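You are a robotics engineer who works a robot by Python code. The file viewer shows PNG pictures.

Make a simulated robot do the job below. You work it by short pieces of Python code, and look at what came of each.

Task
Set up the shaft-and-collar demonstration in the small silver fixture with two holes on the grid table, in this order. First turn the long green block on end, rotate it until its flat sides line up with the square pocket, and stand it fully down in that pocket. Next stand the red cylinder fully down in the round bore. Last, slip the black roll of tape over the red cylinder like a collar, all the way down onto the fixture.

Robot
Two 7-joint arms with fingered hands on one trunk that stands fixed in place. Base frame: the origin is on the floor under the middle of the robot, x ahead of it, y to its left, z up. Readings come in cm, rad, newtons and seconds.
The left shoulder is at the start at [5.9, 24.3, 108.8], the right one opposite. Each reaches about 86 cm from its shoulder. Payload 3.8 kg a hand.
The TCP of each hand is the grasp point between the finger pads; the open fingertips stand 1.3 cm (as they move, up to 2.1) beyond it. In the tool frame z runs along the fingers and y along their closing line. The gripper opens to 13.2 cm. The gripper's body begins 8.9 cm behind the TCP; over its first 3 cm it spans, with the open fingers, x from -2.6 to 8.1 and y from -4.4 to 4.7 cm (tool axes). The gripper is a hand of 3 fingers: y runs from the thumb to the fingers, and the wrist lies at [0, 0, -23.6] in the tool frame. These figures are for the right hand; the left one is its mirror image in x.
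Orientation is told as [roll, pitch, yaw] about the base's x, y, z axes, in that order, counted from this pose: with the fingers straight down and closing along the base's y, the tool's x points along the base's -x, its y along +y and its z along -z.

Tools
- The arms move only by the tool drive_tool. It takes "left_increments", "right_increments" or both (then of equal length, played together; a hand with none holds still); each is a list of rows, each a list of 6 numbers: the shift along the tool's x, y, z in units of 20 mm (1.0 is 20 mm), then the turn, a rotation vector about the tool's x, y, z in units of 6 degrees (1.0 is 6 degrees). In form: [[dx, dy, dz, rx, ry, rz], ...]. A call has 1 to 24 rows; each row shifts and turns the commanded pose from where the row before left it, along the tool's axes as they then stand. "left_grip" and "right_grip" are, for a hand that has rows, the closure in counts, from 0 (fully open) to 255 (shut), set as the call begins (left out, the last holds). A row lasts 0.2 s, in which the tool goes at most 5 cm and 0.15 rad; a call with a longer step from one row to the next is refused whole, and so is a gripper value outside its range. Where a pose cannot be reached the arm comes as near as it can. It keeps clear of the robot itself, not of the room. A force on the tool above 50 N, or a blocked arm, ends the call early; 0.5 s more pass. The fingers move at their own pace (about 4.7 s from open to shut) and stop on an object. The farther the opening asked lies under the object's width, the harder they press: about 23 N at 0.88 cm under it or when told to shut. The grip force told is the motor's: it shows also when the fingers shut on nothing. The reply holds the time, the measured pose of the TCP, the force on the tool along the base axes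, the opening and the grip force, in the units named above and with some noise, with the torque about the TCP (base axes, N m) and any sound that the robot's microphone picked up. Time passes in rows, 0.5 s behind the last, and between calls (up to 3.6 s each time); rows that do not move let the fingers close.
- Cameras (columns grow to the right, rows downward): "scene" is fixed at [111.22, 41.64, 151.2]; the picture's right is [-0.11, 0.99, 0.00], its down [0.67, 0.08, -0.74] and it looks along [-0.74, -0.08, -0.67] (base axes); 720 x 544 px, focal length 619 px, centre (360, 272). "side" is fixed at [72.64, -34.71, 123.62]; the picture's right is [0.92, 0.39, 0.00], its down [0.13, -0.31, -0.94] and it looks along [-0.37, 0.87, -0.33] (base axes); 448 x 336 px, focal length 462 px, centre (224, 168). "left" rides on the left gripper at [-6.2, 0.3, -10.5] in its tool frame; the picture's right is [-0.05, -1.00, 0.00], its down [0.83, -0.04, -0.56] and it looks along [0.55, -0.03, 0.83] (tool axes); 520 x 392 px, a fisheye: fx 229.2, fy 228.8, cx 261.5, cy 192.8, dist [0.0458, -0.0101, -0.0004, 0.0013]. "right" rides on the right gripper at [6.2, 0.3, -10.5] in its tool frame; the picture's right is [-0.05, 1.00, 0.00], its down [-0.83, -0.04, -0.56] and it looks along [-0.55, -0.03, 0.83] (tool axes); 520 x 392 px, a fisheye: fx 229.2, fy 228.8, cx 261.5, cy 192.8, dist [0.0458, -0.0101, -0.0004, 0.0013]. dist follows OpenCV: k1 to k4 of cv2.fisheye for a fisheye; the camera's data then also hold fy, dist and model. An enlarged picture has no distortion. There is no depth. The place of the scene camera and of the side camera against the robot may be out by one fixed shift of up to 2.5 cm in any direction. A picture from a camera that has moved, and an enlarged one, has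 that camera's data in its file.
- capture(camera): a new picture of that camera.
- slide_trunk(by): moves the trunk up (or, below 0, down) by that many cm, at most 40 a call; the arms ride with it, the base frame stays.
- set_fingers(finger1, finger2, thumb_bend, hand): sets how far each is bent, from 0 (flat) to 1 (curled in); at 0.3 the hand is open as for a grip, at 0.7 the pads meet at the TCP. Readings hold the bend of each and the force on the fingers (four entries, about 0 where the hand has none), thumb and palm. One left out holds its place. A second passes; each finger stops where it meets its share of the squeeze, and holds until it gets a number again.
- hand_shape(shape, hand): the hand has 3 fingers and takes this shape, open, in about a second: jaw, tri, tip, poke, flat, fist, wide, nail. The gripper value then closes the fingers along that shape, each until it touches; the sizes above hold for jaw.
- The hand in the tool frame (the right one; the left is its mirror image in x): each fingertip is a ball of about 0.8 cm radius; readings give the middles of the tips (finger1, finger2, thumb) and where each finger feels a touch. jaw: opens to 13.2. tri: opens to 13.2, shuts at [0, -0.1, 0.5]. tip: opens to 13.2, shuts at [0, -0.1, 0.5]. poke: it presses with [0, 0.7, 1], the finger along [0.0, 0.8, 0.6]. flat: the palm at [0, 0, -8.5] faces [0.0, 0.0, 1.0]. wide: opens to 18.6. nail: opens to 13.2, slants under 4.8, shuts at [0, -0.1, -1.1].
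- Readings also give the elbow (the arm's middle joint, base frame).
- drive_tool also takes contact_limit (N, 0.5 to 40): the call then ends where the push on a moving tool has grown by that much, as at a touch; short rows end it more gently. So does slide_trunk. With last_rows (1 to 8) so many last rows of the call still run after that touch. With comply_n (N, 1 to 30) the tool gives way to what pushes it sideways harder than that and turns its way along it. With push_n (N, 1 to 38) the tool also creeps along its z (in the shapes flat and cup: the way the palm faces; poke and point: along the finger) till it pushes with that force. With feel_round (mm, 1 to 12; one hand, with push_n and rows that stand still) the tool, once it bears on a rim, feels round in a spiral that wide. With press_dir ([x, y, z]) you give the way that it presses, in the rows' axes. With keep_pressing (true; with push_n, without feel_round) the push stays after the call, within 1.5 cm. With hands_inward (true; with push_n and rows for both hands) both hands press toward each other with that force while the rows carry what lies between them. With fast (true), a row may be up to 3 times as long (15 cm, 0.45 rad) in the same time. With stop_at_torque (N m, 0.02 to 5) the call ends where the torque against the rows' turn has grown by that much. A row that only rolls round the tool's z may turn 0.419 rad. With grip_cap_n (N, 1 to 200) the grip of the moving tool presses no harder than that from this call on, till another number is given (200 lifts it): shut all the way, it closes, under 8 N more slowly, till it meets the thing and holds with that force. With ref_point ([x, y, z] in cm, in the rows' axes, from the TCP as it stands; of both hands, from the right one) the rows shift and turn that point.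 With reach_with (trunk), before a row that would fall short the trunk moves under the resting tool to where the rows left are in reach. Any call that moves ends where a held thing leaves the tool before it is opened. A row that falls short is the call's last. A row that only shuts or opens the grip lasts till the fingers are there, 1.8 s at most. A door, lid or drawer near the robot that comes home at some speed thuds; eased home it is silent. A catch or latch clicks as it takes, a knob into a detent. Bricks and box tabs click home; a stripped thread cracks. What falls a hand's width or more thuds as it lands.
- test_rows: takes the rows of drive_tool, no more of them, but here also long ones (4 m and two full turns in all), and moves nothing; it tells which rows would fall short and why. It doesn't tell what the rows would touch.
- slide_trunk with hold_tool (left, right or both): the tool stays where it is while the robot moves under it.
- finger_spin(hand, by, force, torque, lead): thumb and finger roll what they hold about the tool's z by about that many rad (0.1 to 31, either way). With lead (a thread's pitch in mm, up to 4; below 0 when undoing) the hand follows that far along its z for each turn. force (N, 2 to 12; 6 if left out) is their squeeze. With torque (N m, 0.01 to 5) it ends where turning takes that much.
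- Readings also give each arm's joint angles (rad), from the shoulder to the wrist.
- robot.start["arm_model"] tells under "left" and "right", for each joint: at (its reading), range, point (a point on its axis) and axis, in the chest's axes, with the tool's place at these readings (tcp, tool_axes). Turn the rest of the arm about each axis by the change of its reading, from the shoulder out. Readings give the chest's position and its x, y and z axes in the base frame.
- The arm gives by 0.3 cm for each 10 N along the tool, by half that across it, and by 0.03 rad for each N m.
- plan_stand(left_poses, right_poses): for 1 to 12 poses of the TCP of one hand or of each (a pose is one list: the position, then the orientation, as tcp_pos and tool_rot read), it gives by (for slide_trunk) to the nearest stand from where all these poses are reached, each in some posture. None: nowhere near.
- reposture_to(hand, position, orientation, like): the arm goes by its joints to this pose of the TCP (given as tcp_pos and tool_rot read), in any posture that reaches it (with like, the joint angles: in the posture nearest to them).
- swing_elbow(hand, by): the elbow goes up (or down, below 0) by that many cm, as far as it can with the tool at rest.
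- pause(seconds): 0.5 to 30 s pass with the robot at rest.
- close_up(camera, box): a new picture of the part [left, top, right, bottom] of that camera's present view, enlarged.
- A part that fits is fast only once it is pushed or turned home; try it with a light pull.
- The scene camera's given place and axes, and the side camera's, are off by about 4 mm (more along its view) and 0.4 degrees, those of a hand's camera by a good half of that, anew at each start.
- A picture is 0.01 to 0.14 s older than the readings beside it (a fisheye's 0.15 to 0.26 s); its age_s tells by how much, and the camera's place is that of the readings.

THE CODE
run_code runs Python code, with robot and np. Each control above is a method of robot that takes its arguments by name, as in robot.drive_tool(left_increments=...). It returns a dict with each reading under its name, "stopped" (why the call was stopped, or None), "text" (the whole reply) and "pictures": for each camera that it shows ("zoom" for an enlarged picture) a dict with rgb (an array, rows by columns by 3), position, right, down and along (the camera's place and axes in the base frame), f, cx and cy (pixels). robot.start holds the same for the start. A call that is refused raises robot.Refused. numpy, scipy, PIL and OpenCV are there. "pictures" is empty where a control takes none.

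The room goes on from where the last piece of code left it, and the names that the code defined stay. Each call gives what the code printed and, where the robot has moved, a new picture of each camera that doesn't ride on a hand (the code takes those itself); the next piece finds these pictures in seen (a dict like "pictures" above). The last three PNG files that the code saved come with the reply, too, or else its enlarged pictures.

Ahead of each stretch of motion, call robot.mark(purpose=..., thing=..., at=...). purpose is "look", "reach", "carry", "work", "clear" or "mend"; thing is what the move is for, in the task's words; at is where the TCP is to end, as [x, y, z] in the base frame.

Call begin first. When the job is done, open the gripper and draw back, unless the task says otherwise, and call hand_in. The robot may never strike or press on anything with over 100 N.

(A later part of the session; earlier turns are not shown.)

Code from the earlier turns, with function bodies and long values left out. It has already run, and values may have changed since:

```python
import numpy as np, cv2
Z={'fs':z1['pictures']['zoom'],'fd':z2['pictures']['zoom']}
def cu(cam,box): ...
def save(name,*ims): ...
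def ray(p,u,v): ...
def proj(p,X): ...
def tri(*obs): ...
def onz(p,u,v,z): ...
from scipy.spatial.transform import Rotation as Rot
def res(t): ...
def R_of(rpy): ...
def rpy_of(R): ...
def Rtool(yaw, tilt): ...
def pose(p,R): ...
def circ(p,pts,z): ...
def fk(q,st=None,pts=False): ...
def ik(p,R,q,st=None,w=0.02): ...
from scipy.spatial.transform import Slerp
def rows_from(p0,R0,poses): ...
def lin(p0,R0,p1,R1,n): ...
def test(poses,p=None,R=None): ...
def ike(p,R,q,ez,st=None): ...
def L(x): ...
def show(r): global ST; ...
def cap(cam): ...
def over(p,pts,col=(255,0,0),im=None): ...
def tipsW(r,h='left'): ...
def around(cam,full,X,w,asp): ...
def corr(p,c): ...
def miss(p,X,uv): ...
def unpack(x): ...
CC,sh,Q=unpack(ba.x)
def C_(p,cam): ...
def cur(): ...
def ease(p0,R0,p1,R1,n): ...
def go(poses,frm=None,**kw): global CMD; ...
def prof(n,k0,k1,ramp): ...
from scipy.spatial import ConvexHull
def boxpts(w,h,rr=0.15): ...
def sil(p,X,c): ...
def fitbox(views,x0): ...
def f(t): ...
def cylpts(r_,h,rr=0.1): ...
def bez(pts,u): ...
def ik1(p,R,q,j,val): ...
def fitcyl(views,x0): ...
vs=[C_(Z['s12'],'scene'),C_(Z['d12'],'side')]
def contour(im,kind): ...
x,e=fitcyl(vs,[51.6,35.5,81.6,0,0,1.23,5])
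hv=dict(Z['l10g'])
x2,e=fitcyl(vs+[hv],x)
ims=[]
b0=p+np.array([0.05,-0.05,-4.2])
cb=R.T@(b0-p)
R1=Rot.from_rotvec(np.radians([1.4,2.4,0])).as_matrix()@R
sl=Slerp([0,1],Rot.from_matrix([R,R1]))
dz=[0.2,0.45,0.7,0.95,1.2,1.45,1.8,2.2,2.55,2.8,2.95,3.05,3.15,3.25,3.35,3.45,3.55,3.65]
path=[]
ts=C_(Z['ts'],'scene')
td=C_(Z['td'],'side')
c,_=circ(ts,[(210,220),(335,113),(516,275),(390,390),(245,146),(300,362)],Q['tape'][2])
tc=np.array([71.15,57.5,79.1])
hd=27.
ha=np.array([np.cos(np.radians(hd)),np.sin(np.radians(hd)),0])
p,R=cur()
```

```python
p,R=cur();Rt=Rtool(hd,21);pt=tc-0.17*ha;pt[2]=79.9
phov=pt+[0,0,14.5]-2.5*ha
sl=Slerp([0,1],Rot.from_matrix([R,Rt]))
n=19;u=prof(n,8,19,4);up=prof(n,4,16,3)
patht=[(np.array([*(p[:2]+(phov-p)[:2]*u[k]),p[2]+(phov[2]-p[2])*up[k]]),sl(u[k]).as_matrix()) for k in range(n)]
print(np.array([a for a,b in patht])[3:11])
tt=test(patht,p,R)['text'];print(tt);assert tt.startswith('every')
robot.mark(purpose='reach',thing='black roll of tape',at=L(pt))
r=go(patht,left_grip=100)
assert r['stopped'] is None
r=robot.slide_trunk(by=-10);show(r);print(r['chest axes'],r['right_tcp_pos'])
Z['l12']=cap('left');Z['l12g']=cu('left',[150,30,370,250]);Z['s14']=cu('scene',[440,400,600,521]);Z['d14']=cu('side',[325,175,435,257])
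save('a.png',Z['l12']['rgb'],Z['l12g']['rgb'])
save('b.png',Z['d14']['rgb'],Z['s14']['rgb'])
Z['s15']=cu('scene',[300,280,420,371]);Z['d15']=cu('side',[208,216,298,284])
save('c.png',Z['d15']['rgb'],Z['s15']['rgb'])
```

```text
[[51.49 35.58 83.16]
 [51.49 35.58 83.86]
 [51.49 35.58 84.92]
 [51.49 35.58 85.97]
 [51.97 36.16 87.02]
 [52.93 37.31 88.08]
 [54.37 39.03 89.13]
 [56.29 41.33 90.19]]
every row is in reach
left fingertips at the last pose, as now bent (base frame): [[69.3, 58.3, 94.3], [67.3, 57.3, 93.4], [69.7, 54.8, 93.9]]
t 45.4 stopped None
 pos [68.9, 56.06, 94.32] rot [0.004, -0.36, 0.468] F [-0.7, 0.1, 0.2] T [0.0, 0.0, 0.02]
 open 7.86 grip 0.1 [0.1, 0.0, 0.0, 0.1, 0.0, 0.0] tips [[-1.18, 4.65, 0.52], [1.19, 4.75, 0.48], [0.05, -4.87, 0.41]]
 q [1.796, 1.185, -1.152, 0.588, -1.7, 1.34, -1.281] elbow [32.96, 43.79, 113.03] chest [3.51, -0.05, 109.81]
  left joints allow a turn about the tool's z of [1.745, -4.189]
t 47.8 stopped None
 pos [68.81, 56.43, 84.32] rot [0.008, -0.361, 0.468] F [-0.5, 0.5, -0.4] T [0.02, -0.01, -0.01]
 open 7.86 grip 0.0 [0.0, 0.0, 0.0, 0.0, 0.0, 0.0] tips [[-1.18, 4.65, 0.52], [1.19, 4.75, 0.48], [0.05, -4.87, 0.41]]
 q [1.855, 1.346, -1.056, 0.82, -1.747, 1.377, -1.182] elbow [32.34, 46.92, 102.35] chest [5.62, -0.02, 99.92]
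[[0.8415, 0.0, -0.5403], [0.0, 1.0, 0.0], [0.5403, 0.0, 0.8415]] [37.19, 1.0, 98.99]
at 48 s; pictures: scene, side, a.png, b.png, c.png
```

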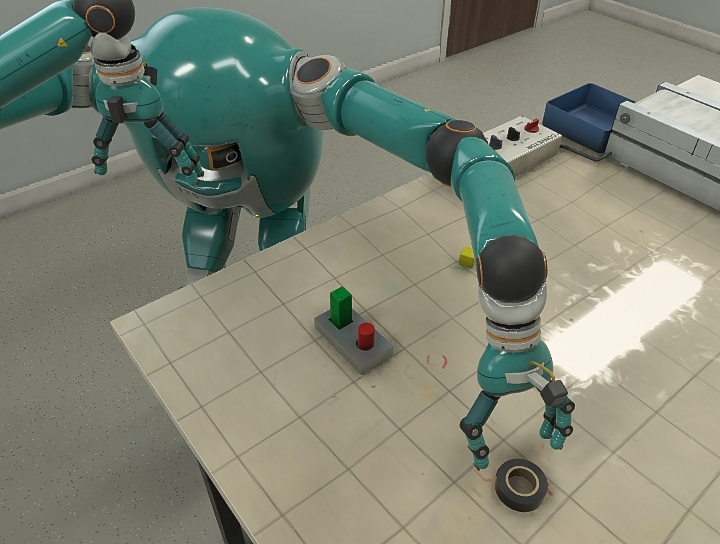

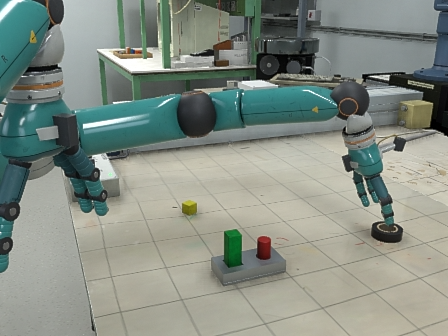

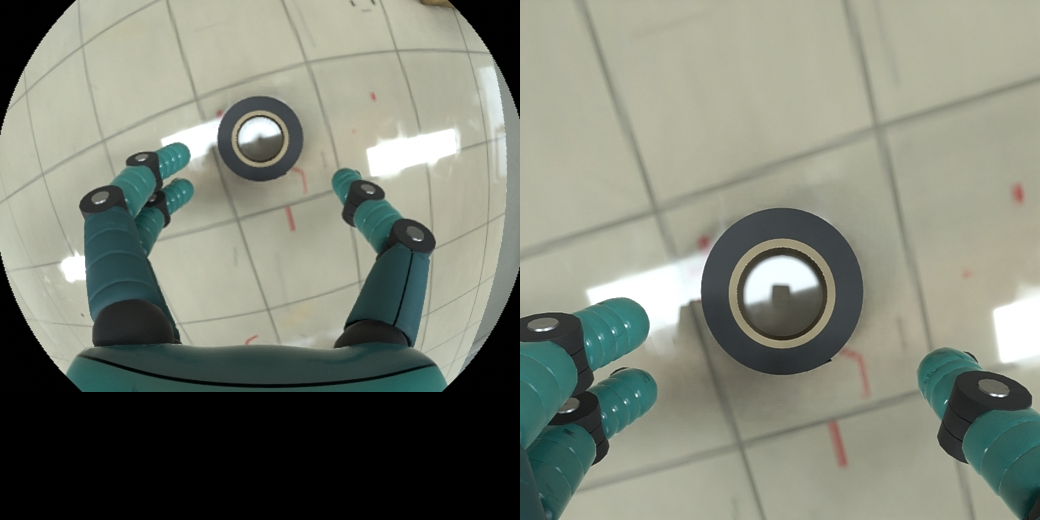

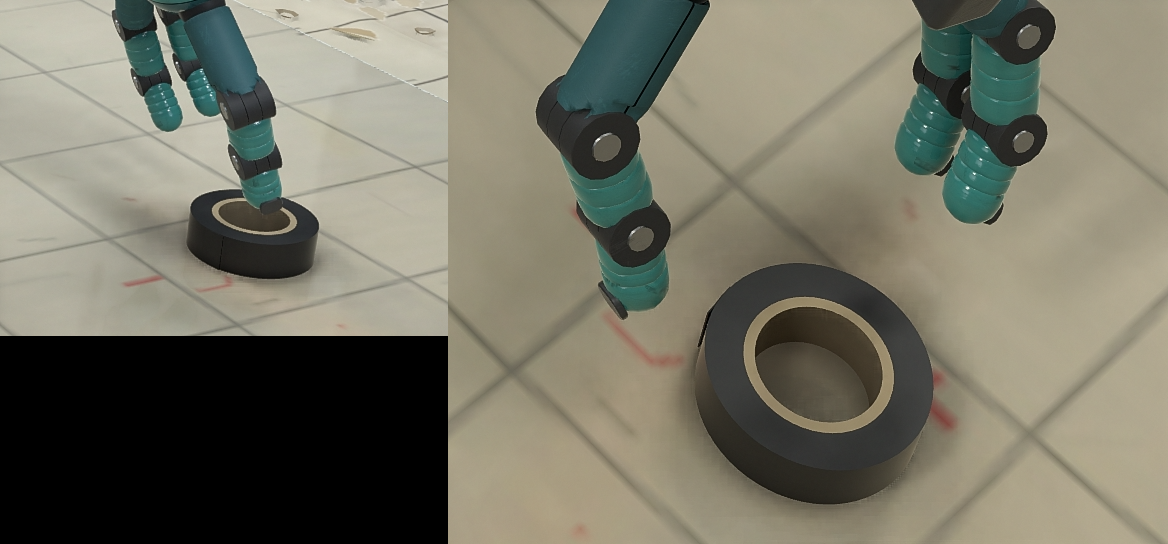

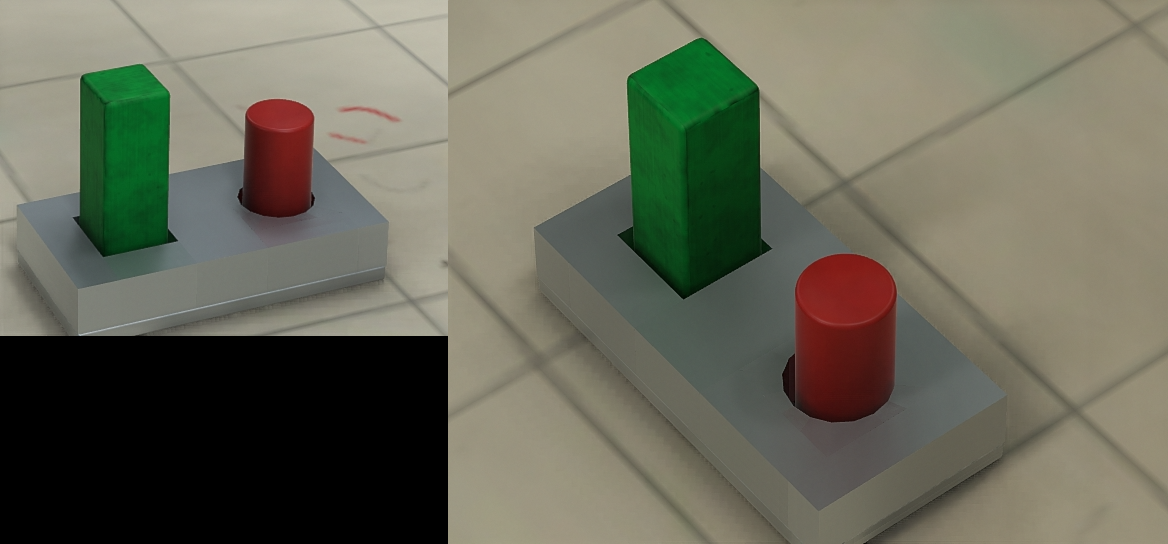

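```python
p,R=cur();s=C_(Z['s14'],'scene');d=C_(Z['d14'],'side')
tw_=tipsW(ST);print(tw_)
T=np.array([tri((s,523,195),(d,208,101))[0],tri((s,474,148),(d,167,116))[0],tri((s,191,282),(d,263,193))[0]]);print(T,(T-tw_).mean(0),'tape',Q['tape']-(T-tw_).mean(0))
for z in (79.9,80.1): print(z,circ(Z['l12g'],[(181,291),(343,291),(262,208),(262,375)],z)[0])
ct=tri((C_(Z['s15'],'scene'),398,290),(C_(Z['d15'],'side'),279.5,115));print('cyl top',ct)
for t in (19,20,21):
    print(t,test([(pt,Rtool(hd,t))],p,R)['text'].split('\n')[0],ik(pt,Rtool(hd,t),np.array(ST['left_joint angles']),ST))
```

```text
[[67.85 61.16 84.29]
 [65.81 60.24 83.49]
 [71.11 52.14 83.88]]
[[68.29 61.13 84.42]
 [66.4  60.16 83.61]
 [71.72 52.07 83.85]] [ 0.55 -0.06  0.08] tape [70.83 57.61 79.93]
79.9 [70.76 57.39  3.07]
80.1 [70.76 57.39  3.03]
cyl top (array([51.48, 35.79, 83.66]), [np.float64(0.0017686849725865315), np.float64(0.0017686849726005602)])
19 every row is in reach (array([ 1.89,  1.14, -1.07,  0.41, -1.75,  1.31, -1.39]), np.float64(8.858446817562703e-05))
20 every row is in reach (array([ 1.86,  1.18, -1.06,  0.51, -1.75,  1.29, -1.34]), np.float64(4.770815607031181e-05))
21 every row is in reach (array([ 1.84,  1.22, -1.06,  0.58, -1.75,  1.28, -1.3 ]), np.float64(2.947240571606459e-05))
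at 48 s; pictures: scene, side
```

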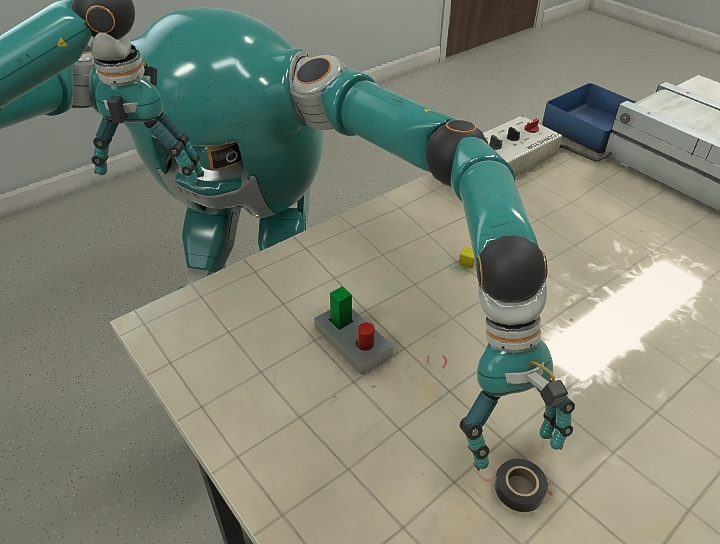

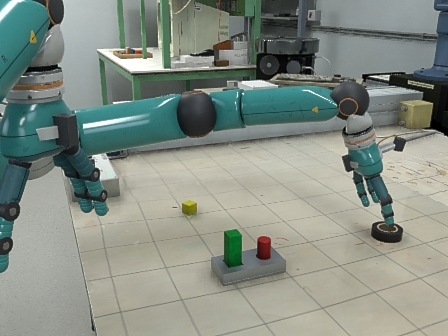

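```python
p,R=cur();Rt=Rtool(hd,19);tc=np.array([70.8,57.48,79.0]);pt=tc-0.15*ha-0.05*Rt[:,1];pt[2]=79.8
path=ease(p,R,pt+[0,0,0.5],Rt,8)+[(pt+[0,0,d],Rt) for d in (.36,.23,.11,0)]
robot.mark(purpose='reach',thing='black roll of tape',at=L(pt))
r=go(path,contact_limit=2.5);print(pt)
Z['l13g']=cu('left',[150,60,370,280]);Z['s16']=cu('scene',[440,420,600,541]);Z['d16']=cu('side',[345,195,425,255])
save('a.png',Z['l13g']['rgb'])
save('b.png',Z['d16']['rgb'],Z['s16']['rgb'])
```

```text
t 51.0 stopped None
 pos [70.68, 57.06, 79.86] rot [-0.003, -0.337, 0.472] F [0.7, -0.2, 1.5] T [0.02, 0.05, -0.02]
 open 7.86 grip 0.1 [0.0, 1.6, 0.0, 0.1, 0.0, 0.0] tips [[-1.18, 4.65, 0.52], [1.19, 4.75, 0.48], [0.05, -4.87, 0.41]]
 q [1.859, 1.189, -1.061, 0.515, -1.738, 1.307, -1.342] elbow [35.74, 43.44, 100.36] chest [5.61, -0.03, 99.92]
  left_touch [None, [1.63, 4.93, 1.36], None]
  left joints allow a turn about the tool's z of [1.571, -4.363]
[70.69 57.37 79.8 ]
at 51 s; pictures: scene, side, a.png, b.png
```

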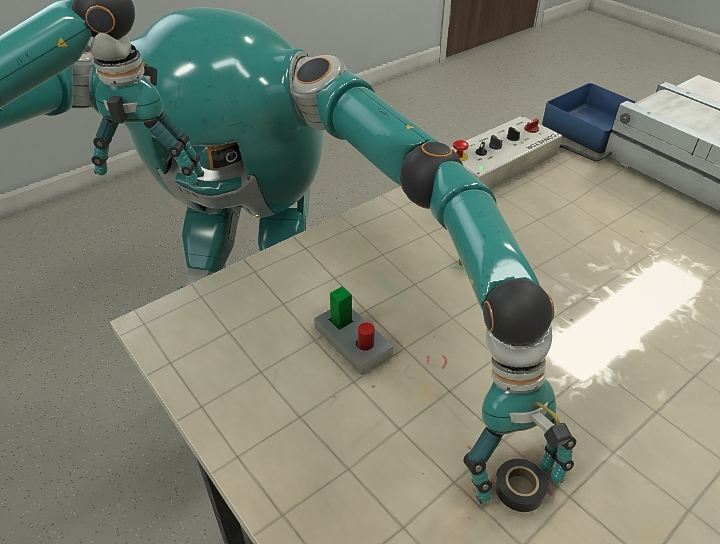

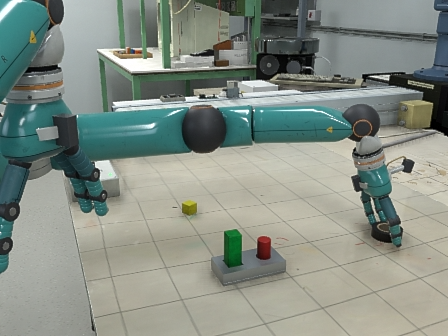

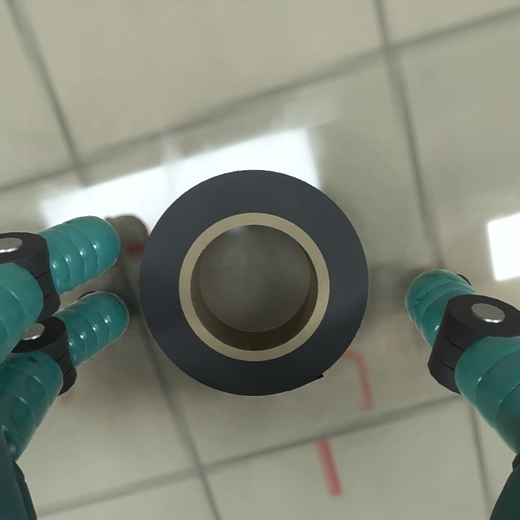

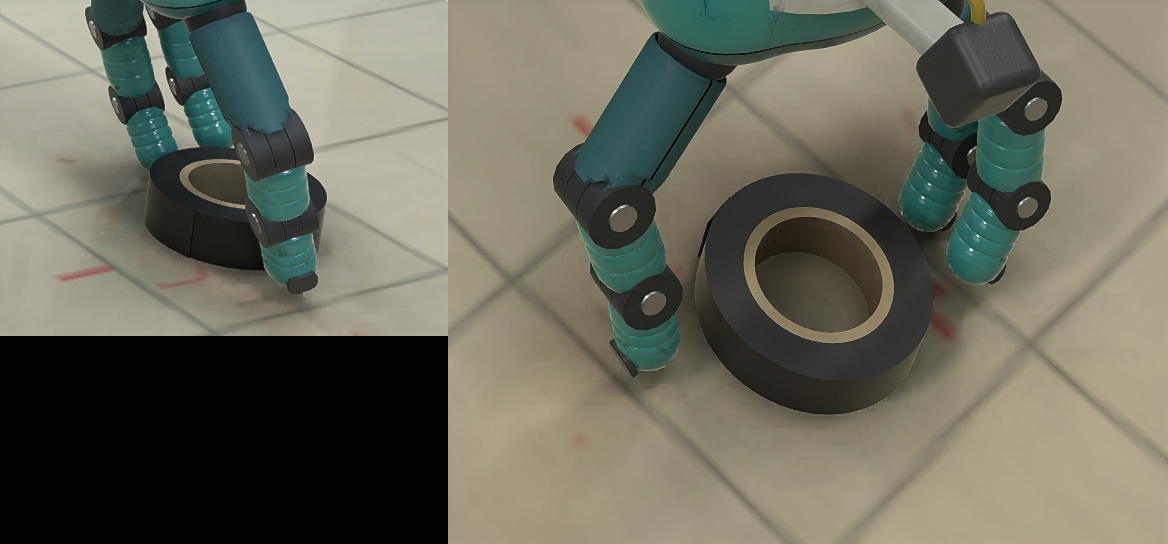

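```python
p,R=cur()
c=circ(Z['l13g'],[(139,285),(368,285),(254,169),(254,396)],79.95)[0];print(c)
tgt=np.array([c[0],c[1],p[2]+0.06])-0.15*ha-0.05*R[:,1];dd=tgt-p;print(dd);assert np.linalg.norm(dd)<0.6
r=go([(p+dd*0.7,R)]+[(tgt,R)]*7,left_grip=255,grip_cap_n=12)
Z['l14g']=cu('left',[150,60,370,280]);Z['s17']=cu('scene',[440,420,600,541]);Z['d17']=cu('side',[345,195,425,255])
save('a.png',Z['l14g']['rgb'])
save('b.png',Z['d17']['rgb'],Z['s17']['rgb'])
p,R=cur();Rk=Rtool(40,19);hk=np.array([np.cos(np.radians(40)),np.sin(np.radians(40)),0])
pk=np.array([51.2,35.8,p[2]+(83.66-78.07)+1.2])-0.15*hk
sl=Slerp([0,1],Rot.from_matrix([R,Rk]))
n=17;u=prof(n,3,16,5);up=prof(n,1,9,3);dn=prof(n,12,17,3);top=p[2]+8.5
pathk=[(np.array([*(p[:2]+(pk-p)[:2]*u[k]),p[2]+(top-p[2])*up[k]+(pk[2]-top)*dn[k]]),sl(u[k]).as_matrix()) for k in range(n)]
print(test(pathk+[(pk-[0,0,4.6],Rk),(pk+[0,0,10],Rk)],p,R)['text'])
q=np.array(ST['left_joint angles'])
for pp,RR in pathk+[(pk-[0,0,4.6],Rk)]:
    q,e=ik(pp,RR,q,ST);print(pp,q,fk(q,ST,True)[2][3])
```

```text
[70.67 57.47  3.07]
[-0.12  0.3   0.06]
t 52.9 stopped None
 pos [70.68, 57.46, 79.96] rot [-0.003, -0.335, 0.47] F [-0.1, -0.2, 0.8] T [-0.01, 0.05, 0.0]
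 open 5.37 grip 11.6 [5.7, 5.2, 0.1, 0.0, 10.6, 0.1] tips [[-1.19, 3.66, 0.54], [1.11, 3.36, 0.48], [0.01, -3.58, 0.36]]
 q [1.859, 1.187, -1.061, 0.501, -1.737, 1.307, -1.354] elbow [35.62, 43.75, 100.42] chest [5.62, -0.02, 99.92]
  left_mean force [0.07, -0.05, 0.82]
  left_touch [[-1.08, 2.97, 0.53], [1.01, 2.99, 0.63], [-0.13, -2.88, 0.46]]
  right_mean force [0.0, 0.08, 0.06]
  left joints allow a turn about the tool's z of [1.571, -4.363]
every row is in reach
left fingertips at the last pose, as now bent (base frame): [[49.7, 39.3, 96.6], [48.1, 37.7, 95.9], [53.5, 33.0, 96.4]]
[70.68 57.46 80.36] [ 1.87  1.18 -1.06  0.49 -1.74  1.32 -1.36] [ 35.84  43.37 100.8 ]
[70.68 57.46 81.17] [ 1.89  1.18 -1.07  0.48 -1.74  1.33 -1.37] [ 35.91  43.25 101.21]
[70.29 57.02 82.39] [ 1.89  1.23 -1.07  0.57 -1.75  1.36 -1.31] [ 35.08  44.25 101.7 ]
[69.5  56.15 83.6 ] [ 1.88  1.29 -1.06  0.71 -1.75  1.39 -1.22] [ 33.74  45.7  102.19]
[68.33 54.85 84.82] [ 1.86  1.36 -1.06  0.88 -1.74  1.42 -1.11] [ 32.17  47.19 102.75]
[66.76 53.11 86.03] [ 1.85  1.43 -1.05  1.05 -1.73  1.46 -0.99] [ 30.5   48.54 103.41]
[64.8  50.93 87.25] [ 1.85  1.49 -1.04  1.22 -1.72  1.49 -0.85] [ 28.83  49.69 104.16]
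[62.84 48.76 88.06] [ 1.84  1.55 -1.03  1.37 -1.71  1.53 -0.73] [ 27.47  50.49 104.77]
[60.88 46.58 88.46] [ 1.84  1.59 -1.03  1.51 -1.7   1.55 -0.61] [ 26.35  51.09 105.26]
[58.92 44.41 88.46] [ 1.83  1.62 -1.02  1.64 -1.69  1.57 -0.49] [ 25.44  51.52 105.61]
[56.96 42.23 88.46] [ 1.83  1.65 -1.01  1.75 -1.68  1.6  -0.37] [ 24.79  51.8  105.92]
[55.   40.05 88.32] [ 1.84  1.66 -1.01  1.86 -1.67  1.62 -0.25] [ 24.38  51.96 106.14]
[53.44 38.31 88.03] [ 1.84  1.67 -1.    1.95 -1.66  1.64 -0.16] [ 24.24  52.01 106.24]
[52.26 37.01 87.6 ] [ 1.84  1.66 -1.    2.01 -1.65  1.65 -0.09] [ 24.24  52.01 106.23]
[51.48 36.14 87.18] [ 1.84  1.66 -1.01  2.05 -1.65  1.65 -0.03] [ 24.3   51.99 106.17]
[51.09 35.7  86.89] [ 1.83  1.66 -1.01  2.07 -1.65  1.65 -0.01] [ 24.34  51.98 106.12]
[51.09 35.7  86.75] [ 1.83  1.66 -1.01  2.07 -1.66  1.65 -0.01] [ 24.34  51.99 106.09]
[51.09 35.7  82.15] [ 1.75  1.65 -1.06  2.1  -1.74  1.55  0.03] [ 24.35  52.21 104.95]
at 53 s; pictures: scene, side, a.png, b.png
```

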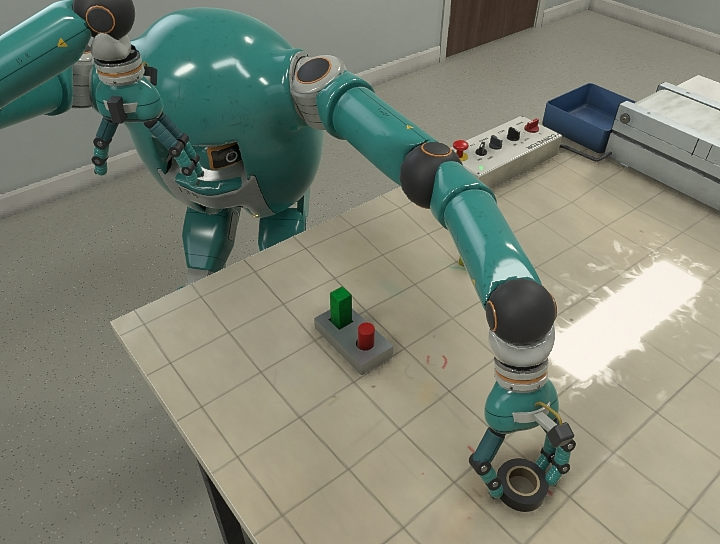

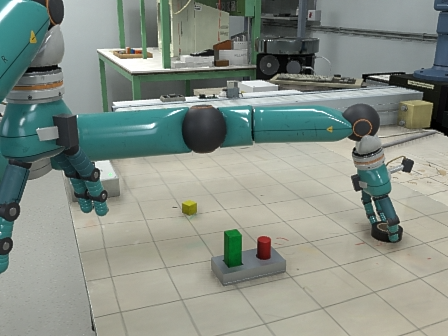

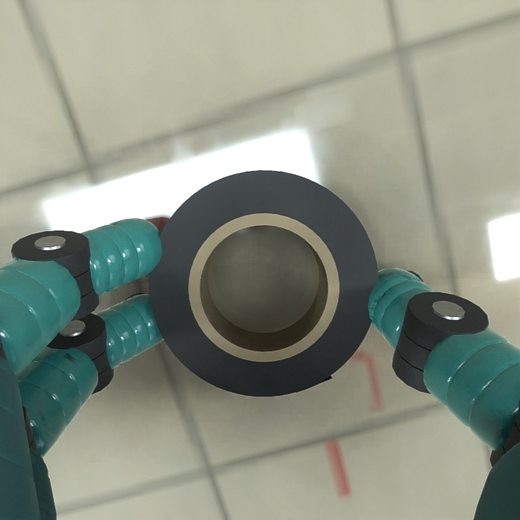

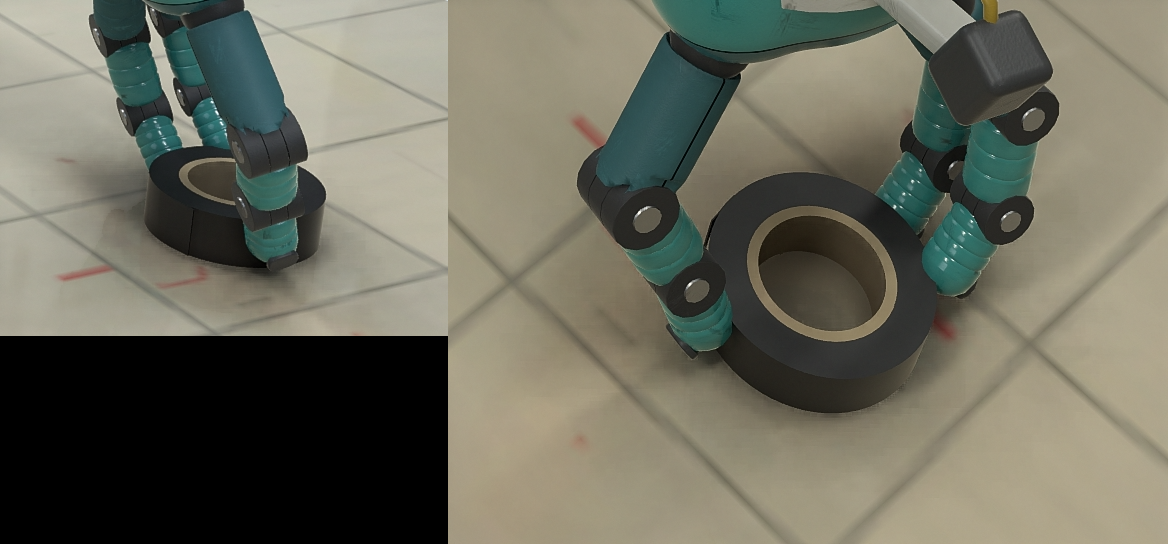

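```python
robot.mark(purpose='carry',thing='black roll of tape',at=L(pk-[0,0,4.5]))
r=go(pathk)
Z['l15g']=cu('left',[150,60,370,280]);Z['s18']=cu('scene',[300,275,430,373]);Z['d18']=cu('side',[216,200,312,272])
save('a.png',Z['l15g']['rgb'])
save('b.png',Z['d18']['rgb'],Z['s18']['rgb'])
```

```text
t 56.6 stopped None
 pos [50.92, 35.66, 86.71] rot [0.002, -0.326, 0.697] F [-0.4, 0.5, 0.1] T [0.03, -0.01, -0.02]
 open 5.37 grip 12.2 [5.9, 4.9, 0.0, 0.1, 10.7, 0.1] tips [[-1.21, 3.49, 0.49], [1.11, 3.36, 0.48], [0.01, -3.58, 0.36]]
 q [1.792, 1.655, -0.962, 2.066, -1.656, 1.663, -0.012] elbow [24.4, 52.08, 105.55] chest [5.62, -0.01, 99.92]
  left_touch [[-1.1, 2.98, 0.55], [0.93, 2.88, 0.54], [-0.06, -2.87, 0.46]]
  left joints allow a turn about the tool's z of [2.967, -2.967]
at 57 s; pictures: scene, side, a.png, b.png
```

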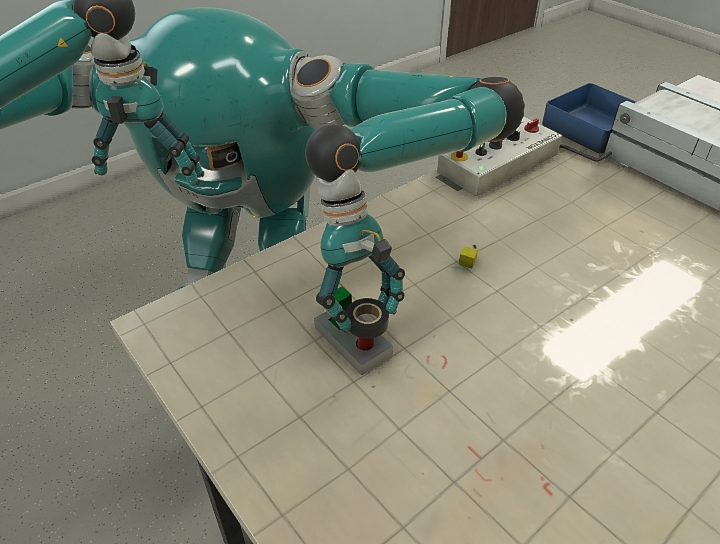

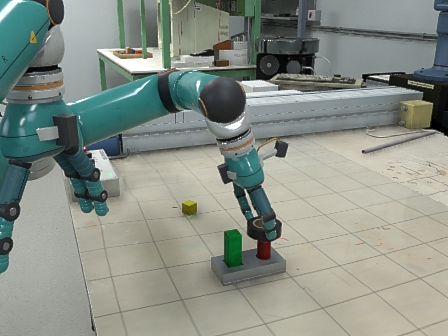

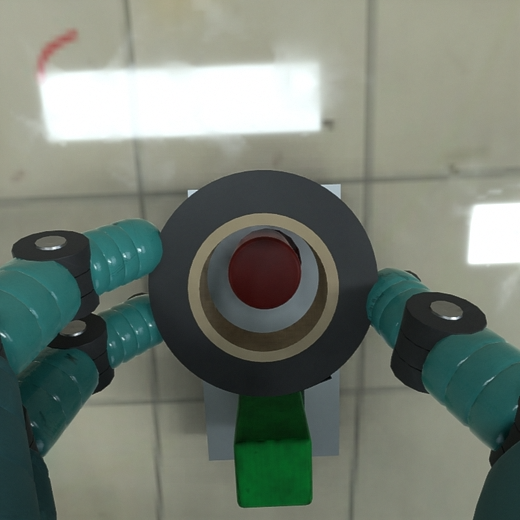

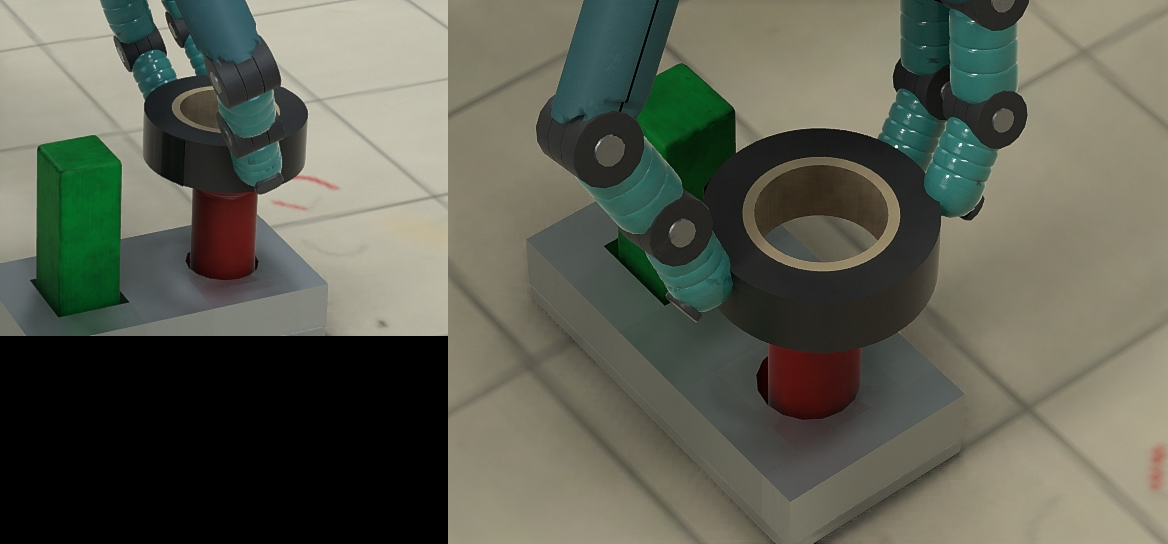

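```python
p,R=cur()
c1=circ(Z['l15g'],[(148,285),(378,285),(263,169),(263,396)],p[2]+0.03)[0];c2=circ(Z['l15g'],[(228.5,272),(301,272),(265,236),(265,308)],83.7)[0];print(c1,c2,c2[:2]-c1[:2])
X,e=tri((C_(Z['s18'],'scene'),373.5,213),(C_(Z['d18'],'side'),226,108));print(X,e,ct[0]-X)
```

```text
[51.15 35.75  3.08] [51.2  35.68  1.21] [ 0.05 -0.07]
[51.35 35.9  86.79] [np.float64(0.006929150291005941), np.float64(0.006929150291013043)] [ 0.13 -0.12 -3.13]
at 57 s; pictures: none, as the robot has not moved
```

```python
p,R=cur()
dz=[0.2,0.55,0.95,1.35,1.8,2.3,2.8,3.3,3.7,4.0,4.2,4.35,4.45,4.55,4.65,4.75,4.85,4.95,5.05]
path=[(p+min(1,(i+1)/2)*np.array([0.09,-0.09,0])-[0,0,d],R) for i,d in enumerate(dz)]
robot.mark(purpose='carry',thing='black roll of tape',at=L(path[13][0]))
r=go(path,contact_limit=4)
Z['l16g']=cu('left',[150,60,370,280]);Z['s19']=cu('scene',[300,280,430,378]);Z['d19']=cu('side',[208,214,304,286])
save('a.png',Z['l16g']['rgb'])
save('b.png',Z['d19']['rgb'],Z['s19']['rgb'])
```

```text
t 60.5 stopped stopped in row 17 (left hand): the force on the tool changed by as much as was asked; the commanded pose now lies on the row's line, as far along as the tool got
 pos [51.11, 35.63, 82.19] rot [0.002, -0.326, 0.697] F [-0.2, 0.9, 0.4] T [0.01, 0.05, 0.0]
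 open 5.37 grip 12.4 [6.3, 5.1, 0.0, 0.0, 11.3, 0.1] tips [[-1.21, 3.49, 0.49], [1.11, 3.36, 0.48], [0.01, -3.58, 0.36]]
 q [1.702, 1.637, -0.995, 2.091, -1.737, 1.574, 0.026] elbow [24.49, 52.09, 104.38] chest [5.61, -0.02, 99.92]
  left_touch [[-1.08, 3.01, 0.46], [0.92, 2.94, 0.51], [-0.09, -2.95, 0.41]]
  left joints allow a turn about the tool's z of [2.967, -2.967]
  stopped in row 17 (left hand) the force on the tool changed by as much as was asked; the commanded pose now lies on the row's line, as far along as the tool got
at 60 s; pictures: scene, side, a.png, b.png
```

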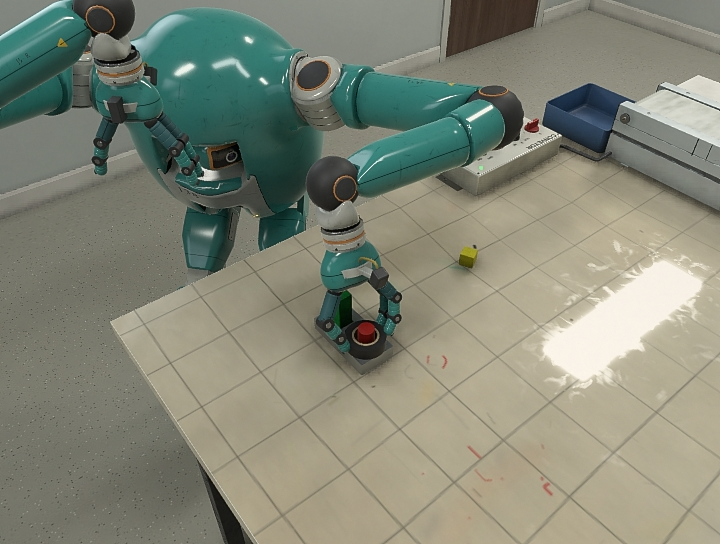

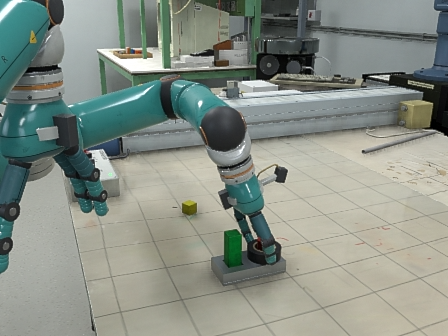

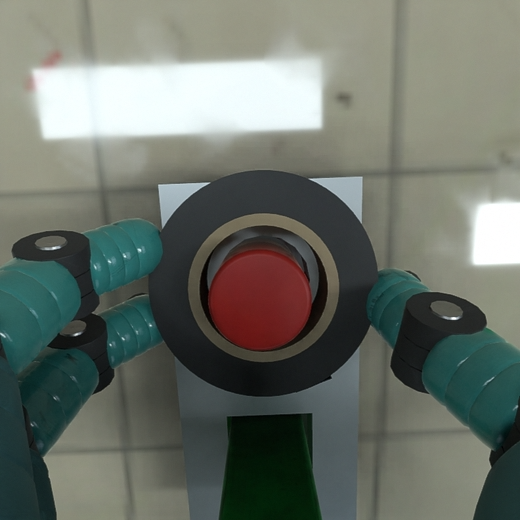

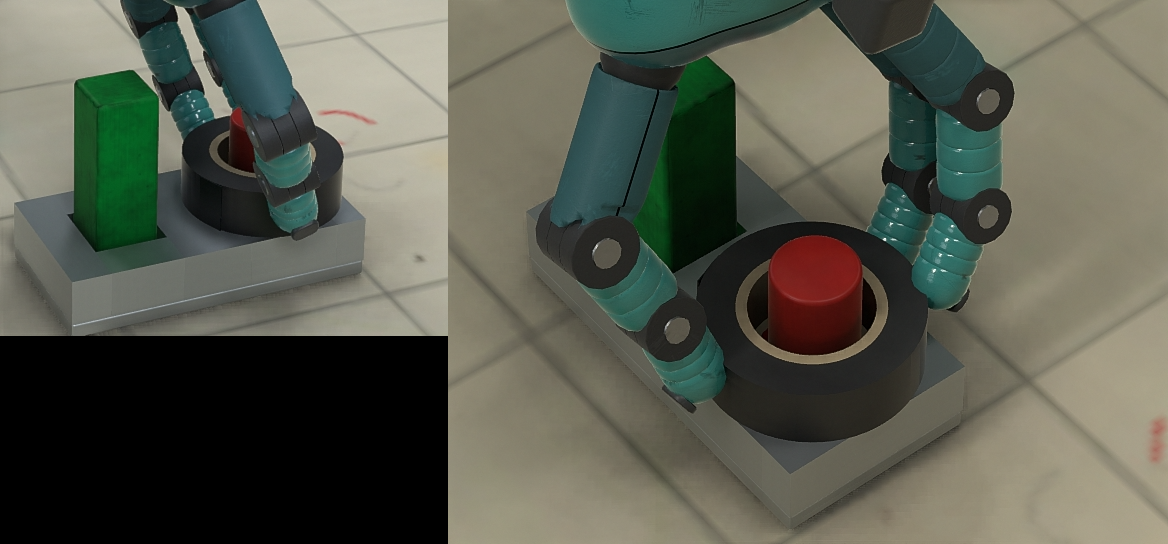

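```python
p,R=cur();pe=p+[0,0,15]
up=prof(14,4,14,4);path=[(p+(pe-p)*a,R) for a in up]
tt=test(path,p,R)['text'];print(tt);assert tt.startswith('every')
robot.mark(purpose='clear',thing='black roll of tape',at=L(pe))
r=go(path,left_grip=0)
Z['l17g']=cu('left',[200,80,330,210]);Z['s20']=cu('scene',[300,280,430,378]);Z['d20']=cu('side',[204,216,300,288])
save('a.png',Z['l17g']['rgb'])
save('b.png',Z['d20']['rgb'],Z['s20']['rgb'])
```

```text
every row is in reach
left fingertips at the last pose, as now bent (base frame): [[49.8, 39.1, 97.2], [48.2, 37.6, 96.4], [53.5, 32.9, 96.9]]
t 65.0 stopped None
 pos [50.95, 35.7, 97.21] rot [0.002, -0.324, 0.697] F [-0.2, -0.9, -0.8] T [0.0, 0.02, -0.01]
 open 13.11 grip 0.0 [0.0, 0.1, 0.0, 0.0, 0.0, 0.1] tips [[-1.19, 7.41, 0.64], [1.19, 7.43, 0.54], [-0.01, -7.47, 0.33]]
 q [1.974, 1.585, -0.831, 1.911, -1.557, 1.944, -0.096] elbow [26.31, 50.55, 107.72] chest [5.62, -0.02, 99.92]
  left joints allow a turn about the tool's z of [2.793, -2.967]
at 65 s; pictures: scene, side, a.png, b.png
```

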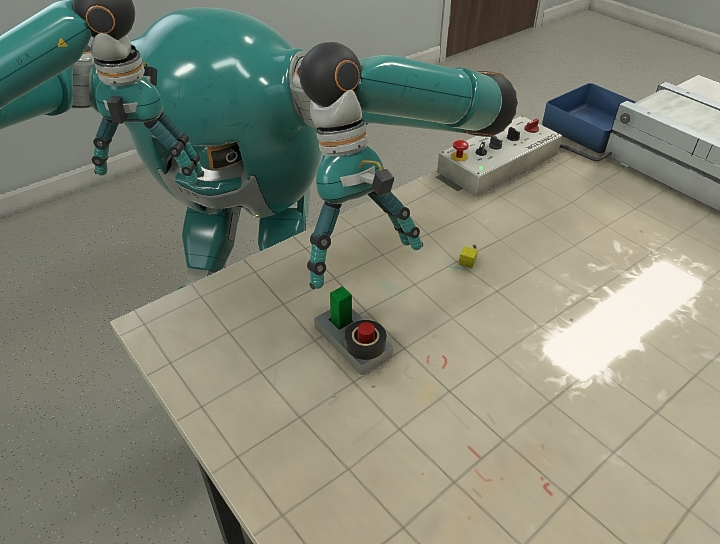

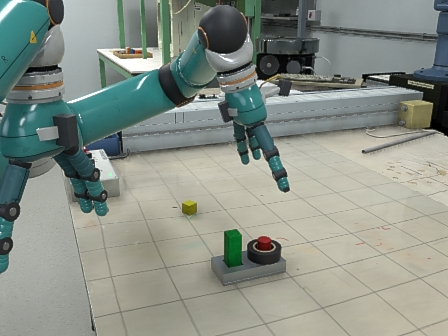

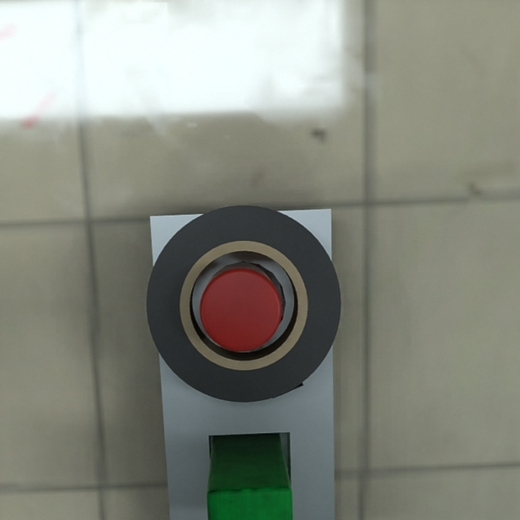

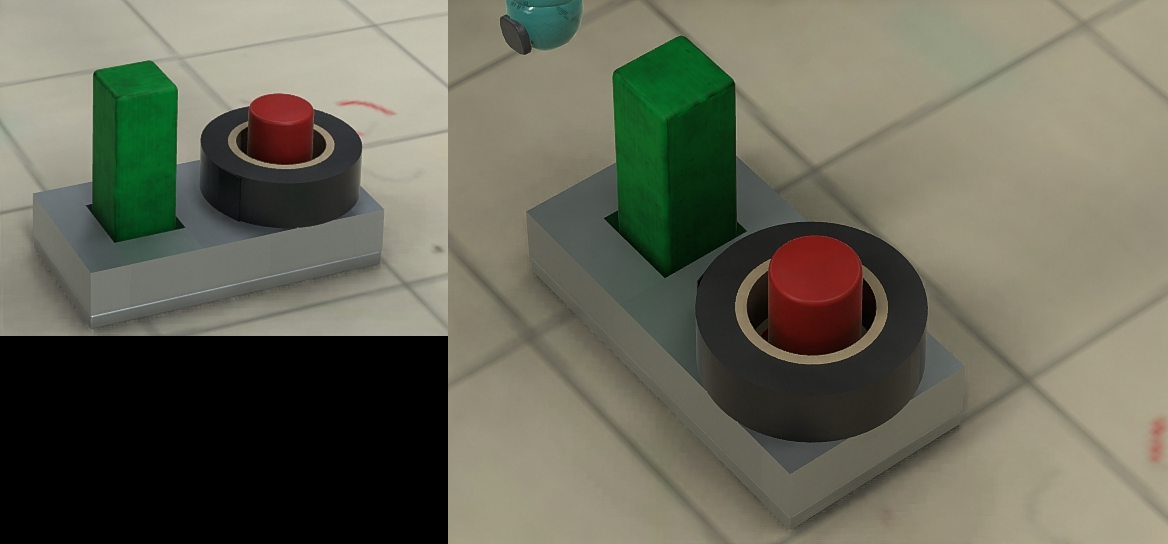

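```python
s=C_(Z['s20'],'scene');d=C_(Z['d20'],'side')
print('block top',tri((s,225.5,76),(d,135,78))[0])
print('cyl top',tri((s,368,269),(d,280.5,108.5))[0])
print('tape top',tri((s,363.5,305.5),(d,281.5,143.5))[0])
print('fixture corner',tri((s,342,473),(d,384,208))[0],Q['fixC'])
```

```text
block top [47.12 31.42 86.11]
cyl top [51.45 35.8  83.65]
tape top [51.56 35.69 82.24]
fixture corner [55.81 35.6  80.43] [55.81 35.59 80.35]
at 65 s; pictures: none, as the robot has not moved
```

Request:
hand_in()

```text
Handed in.
```

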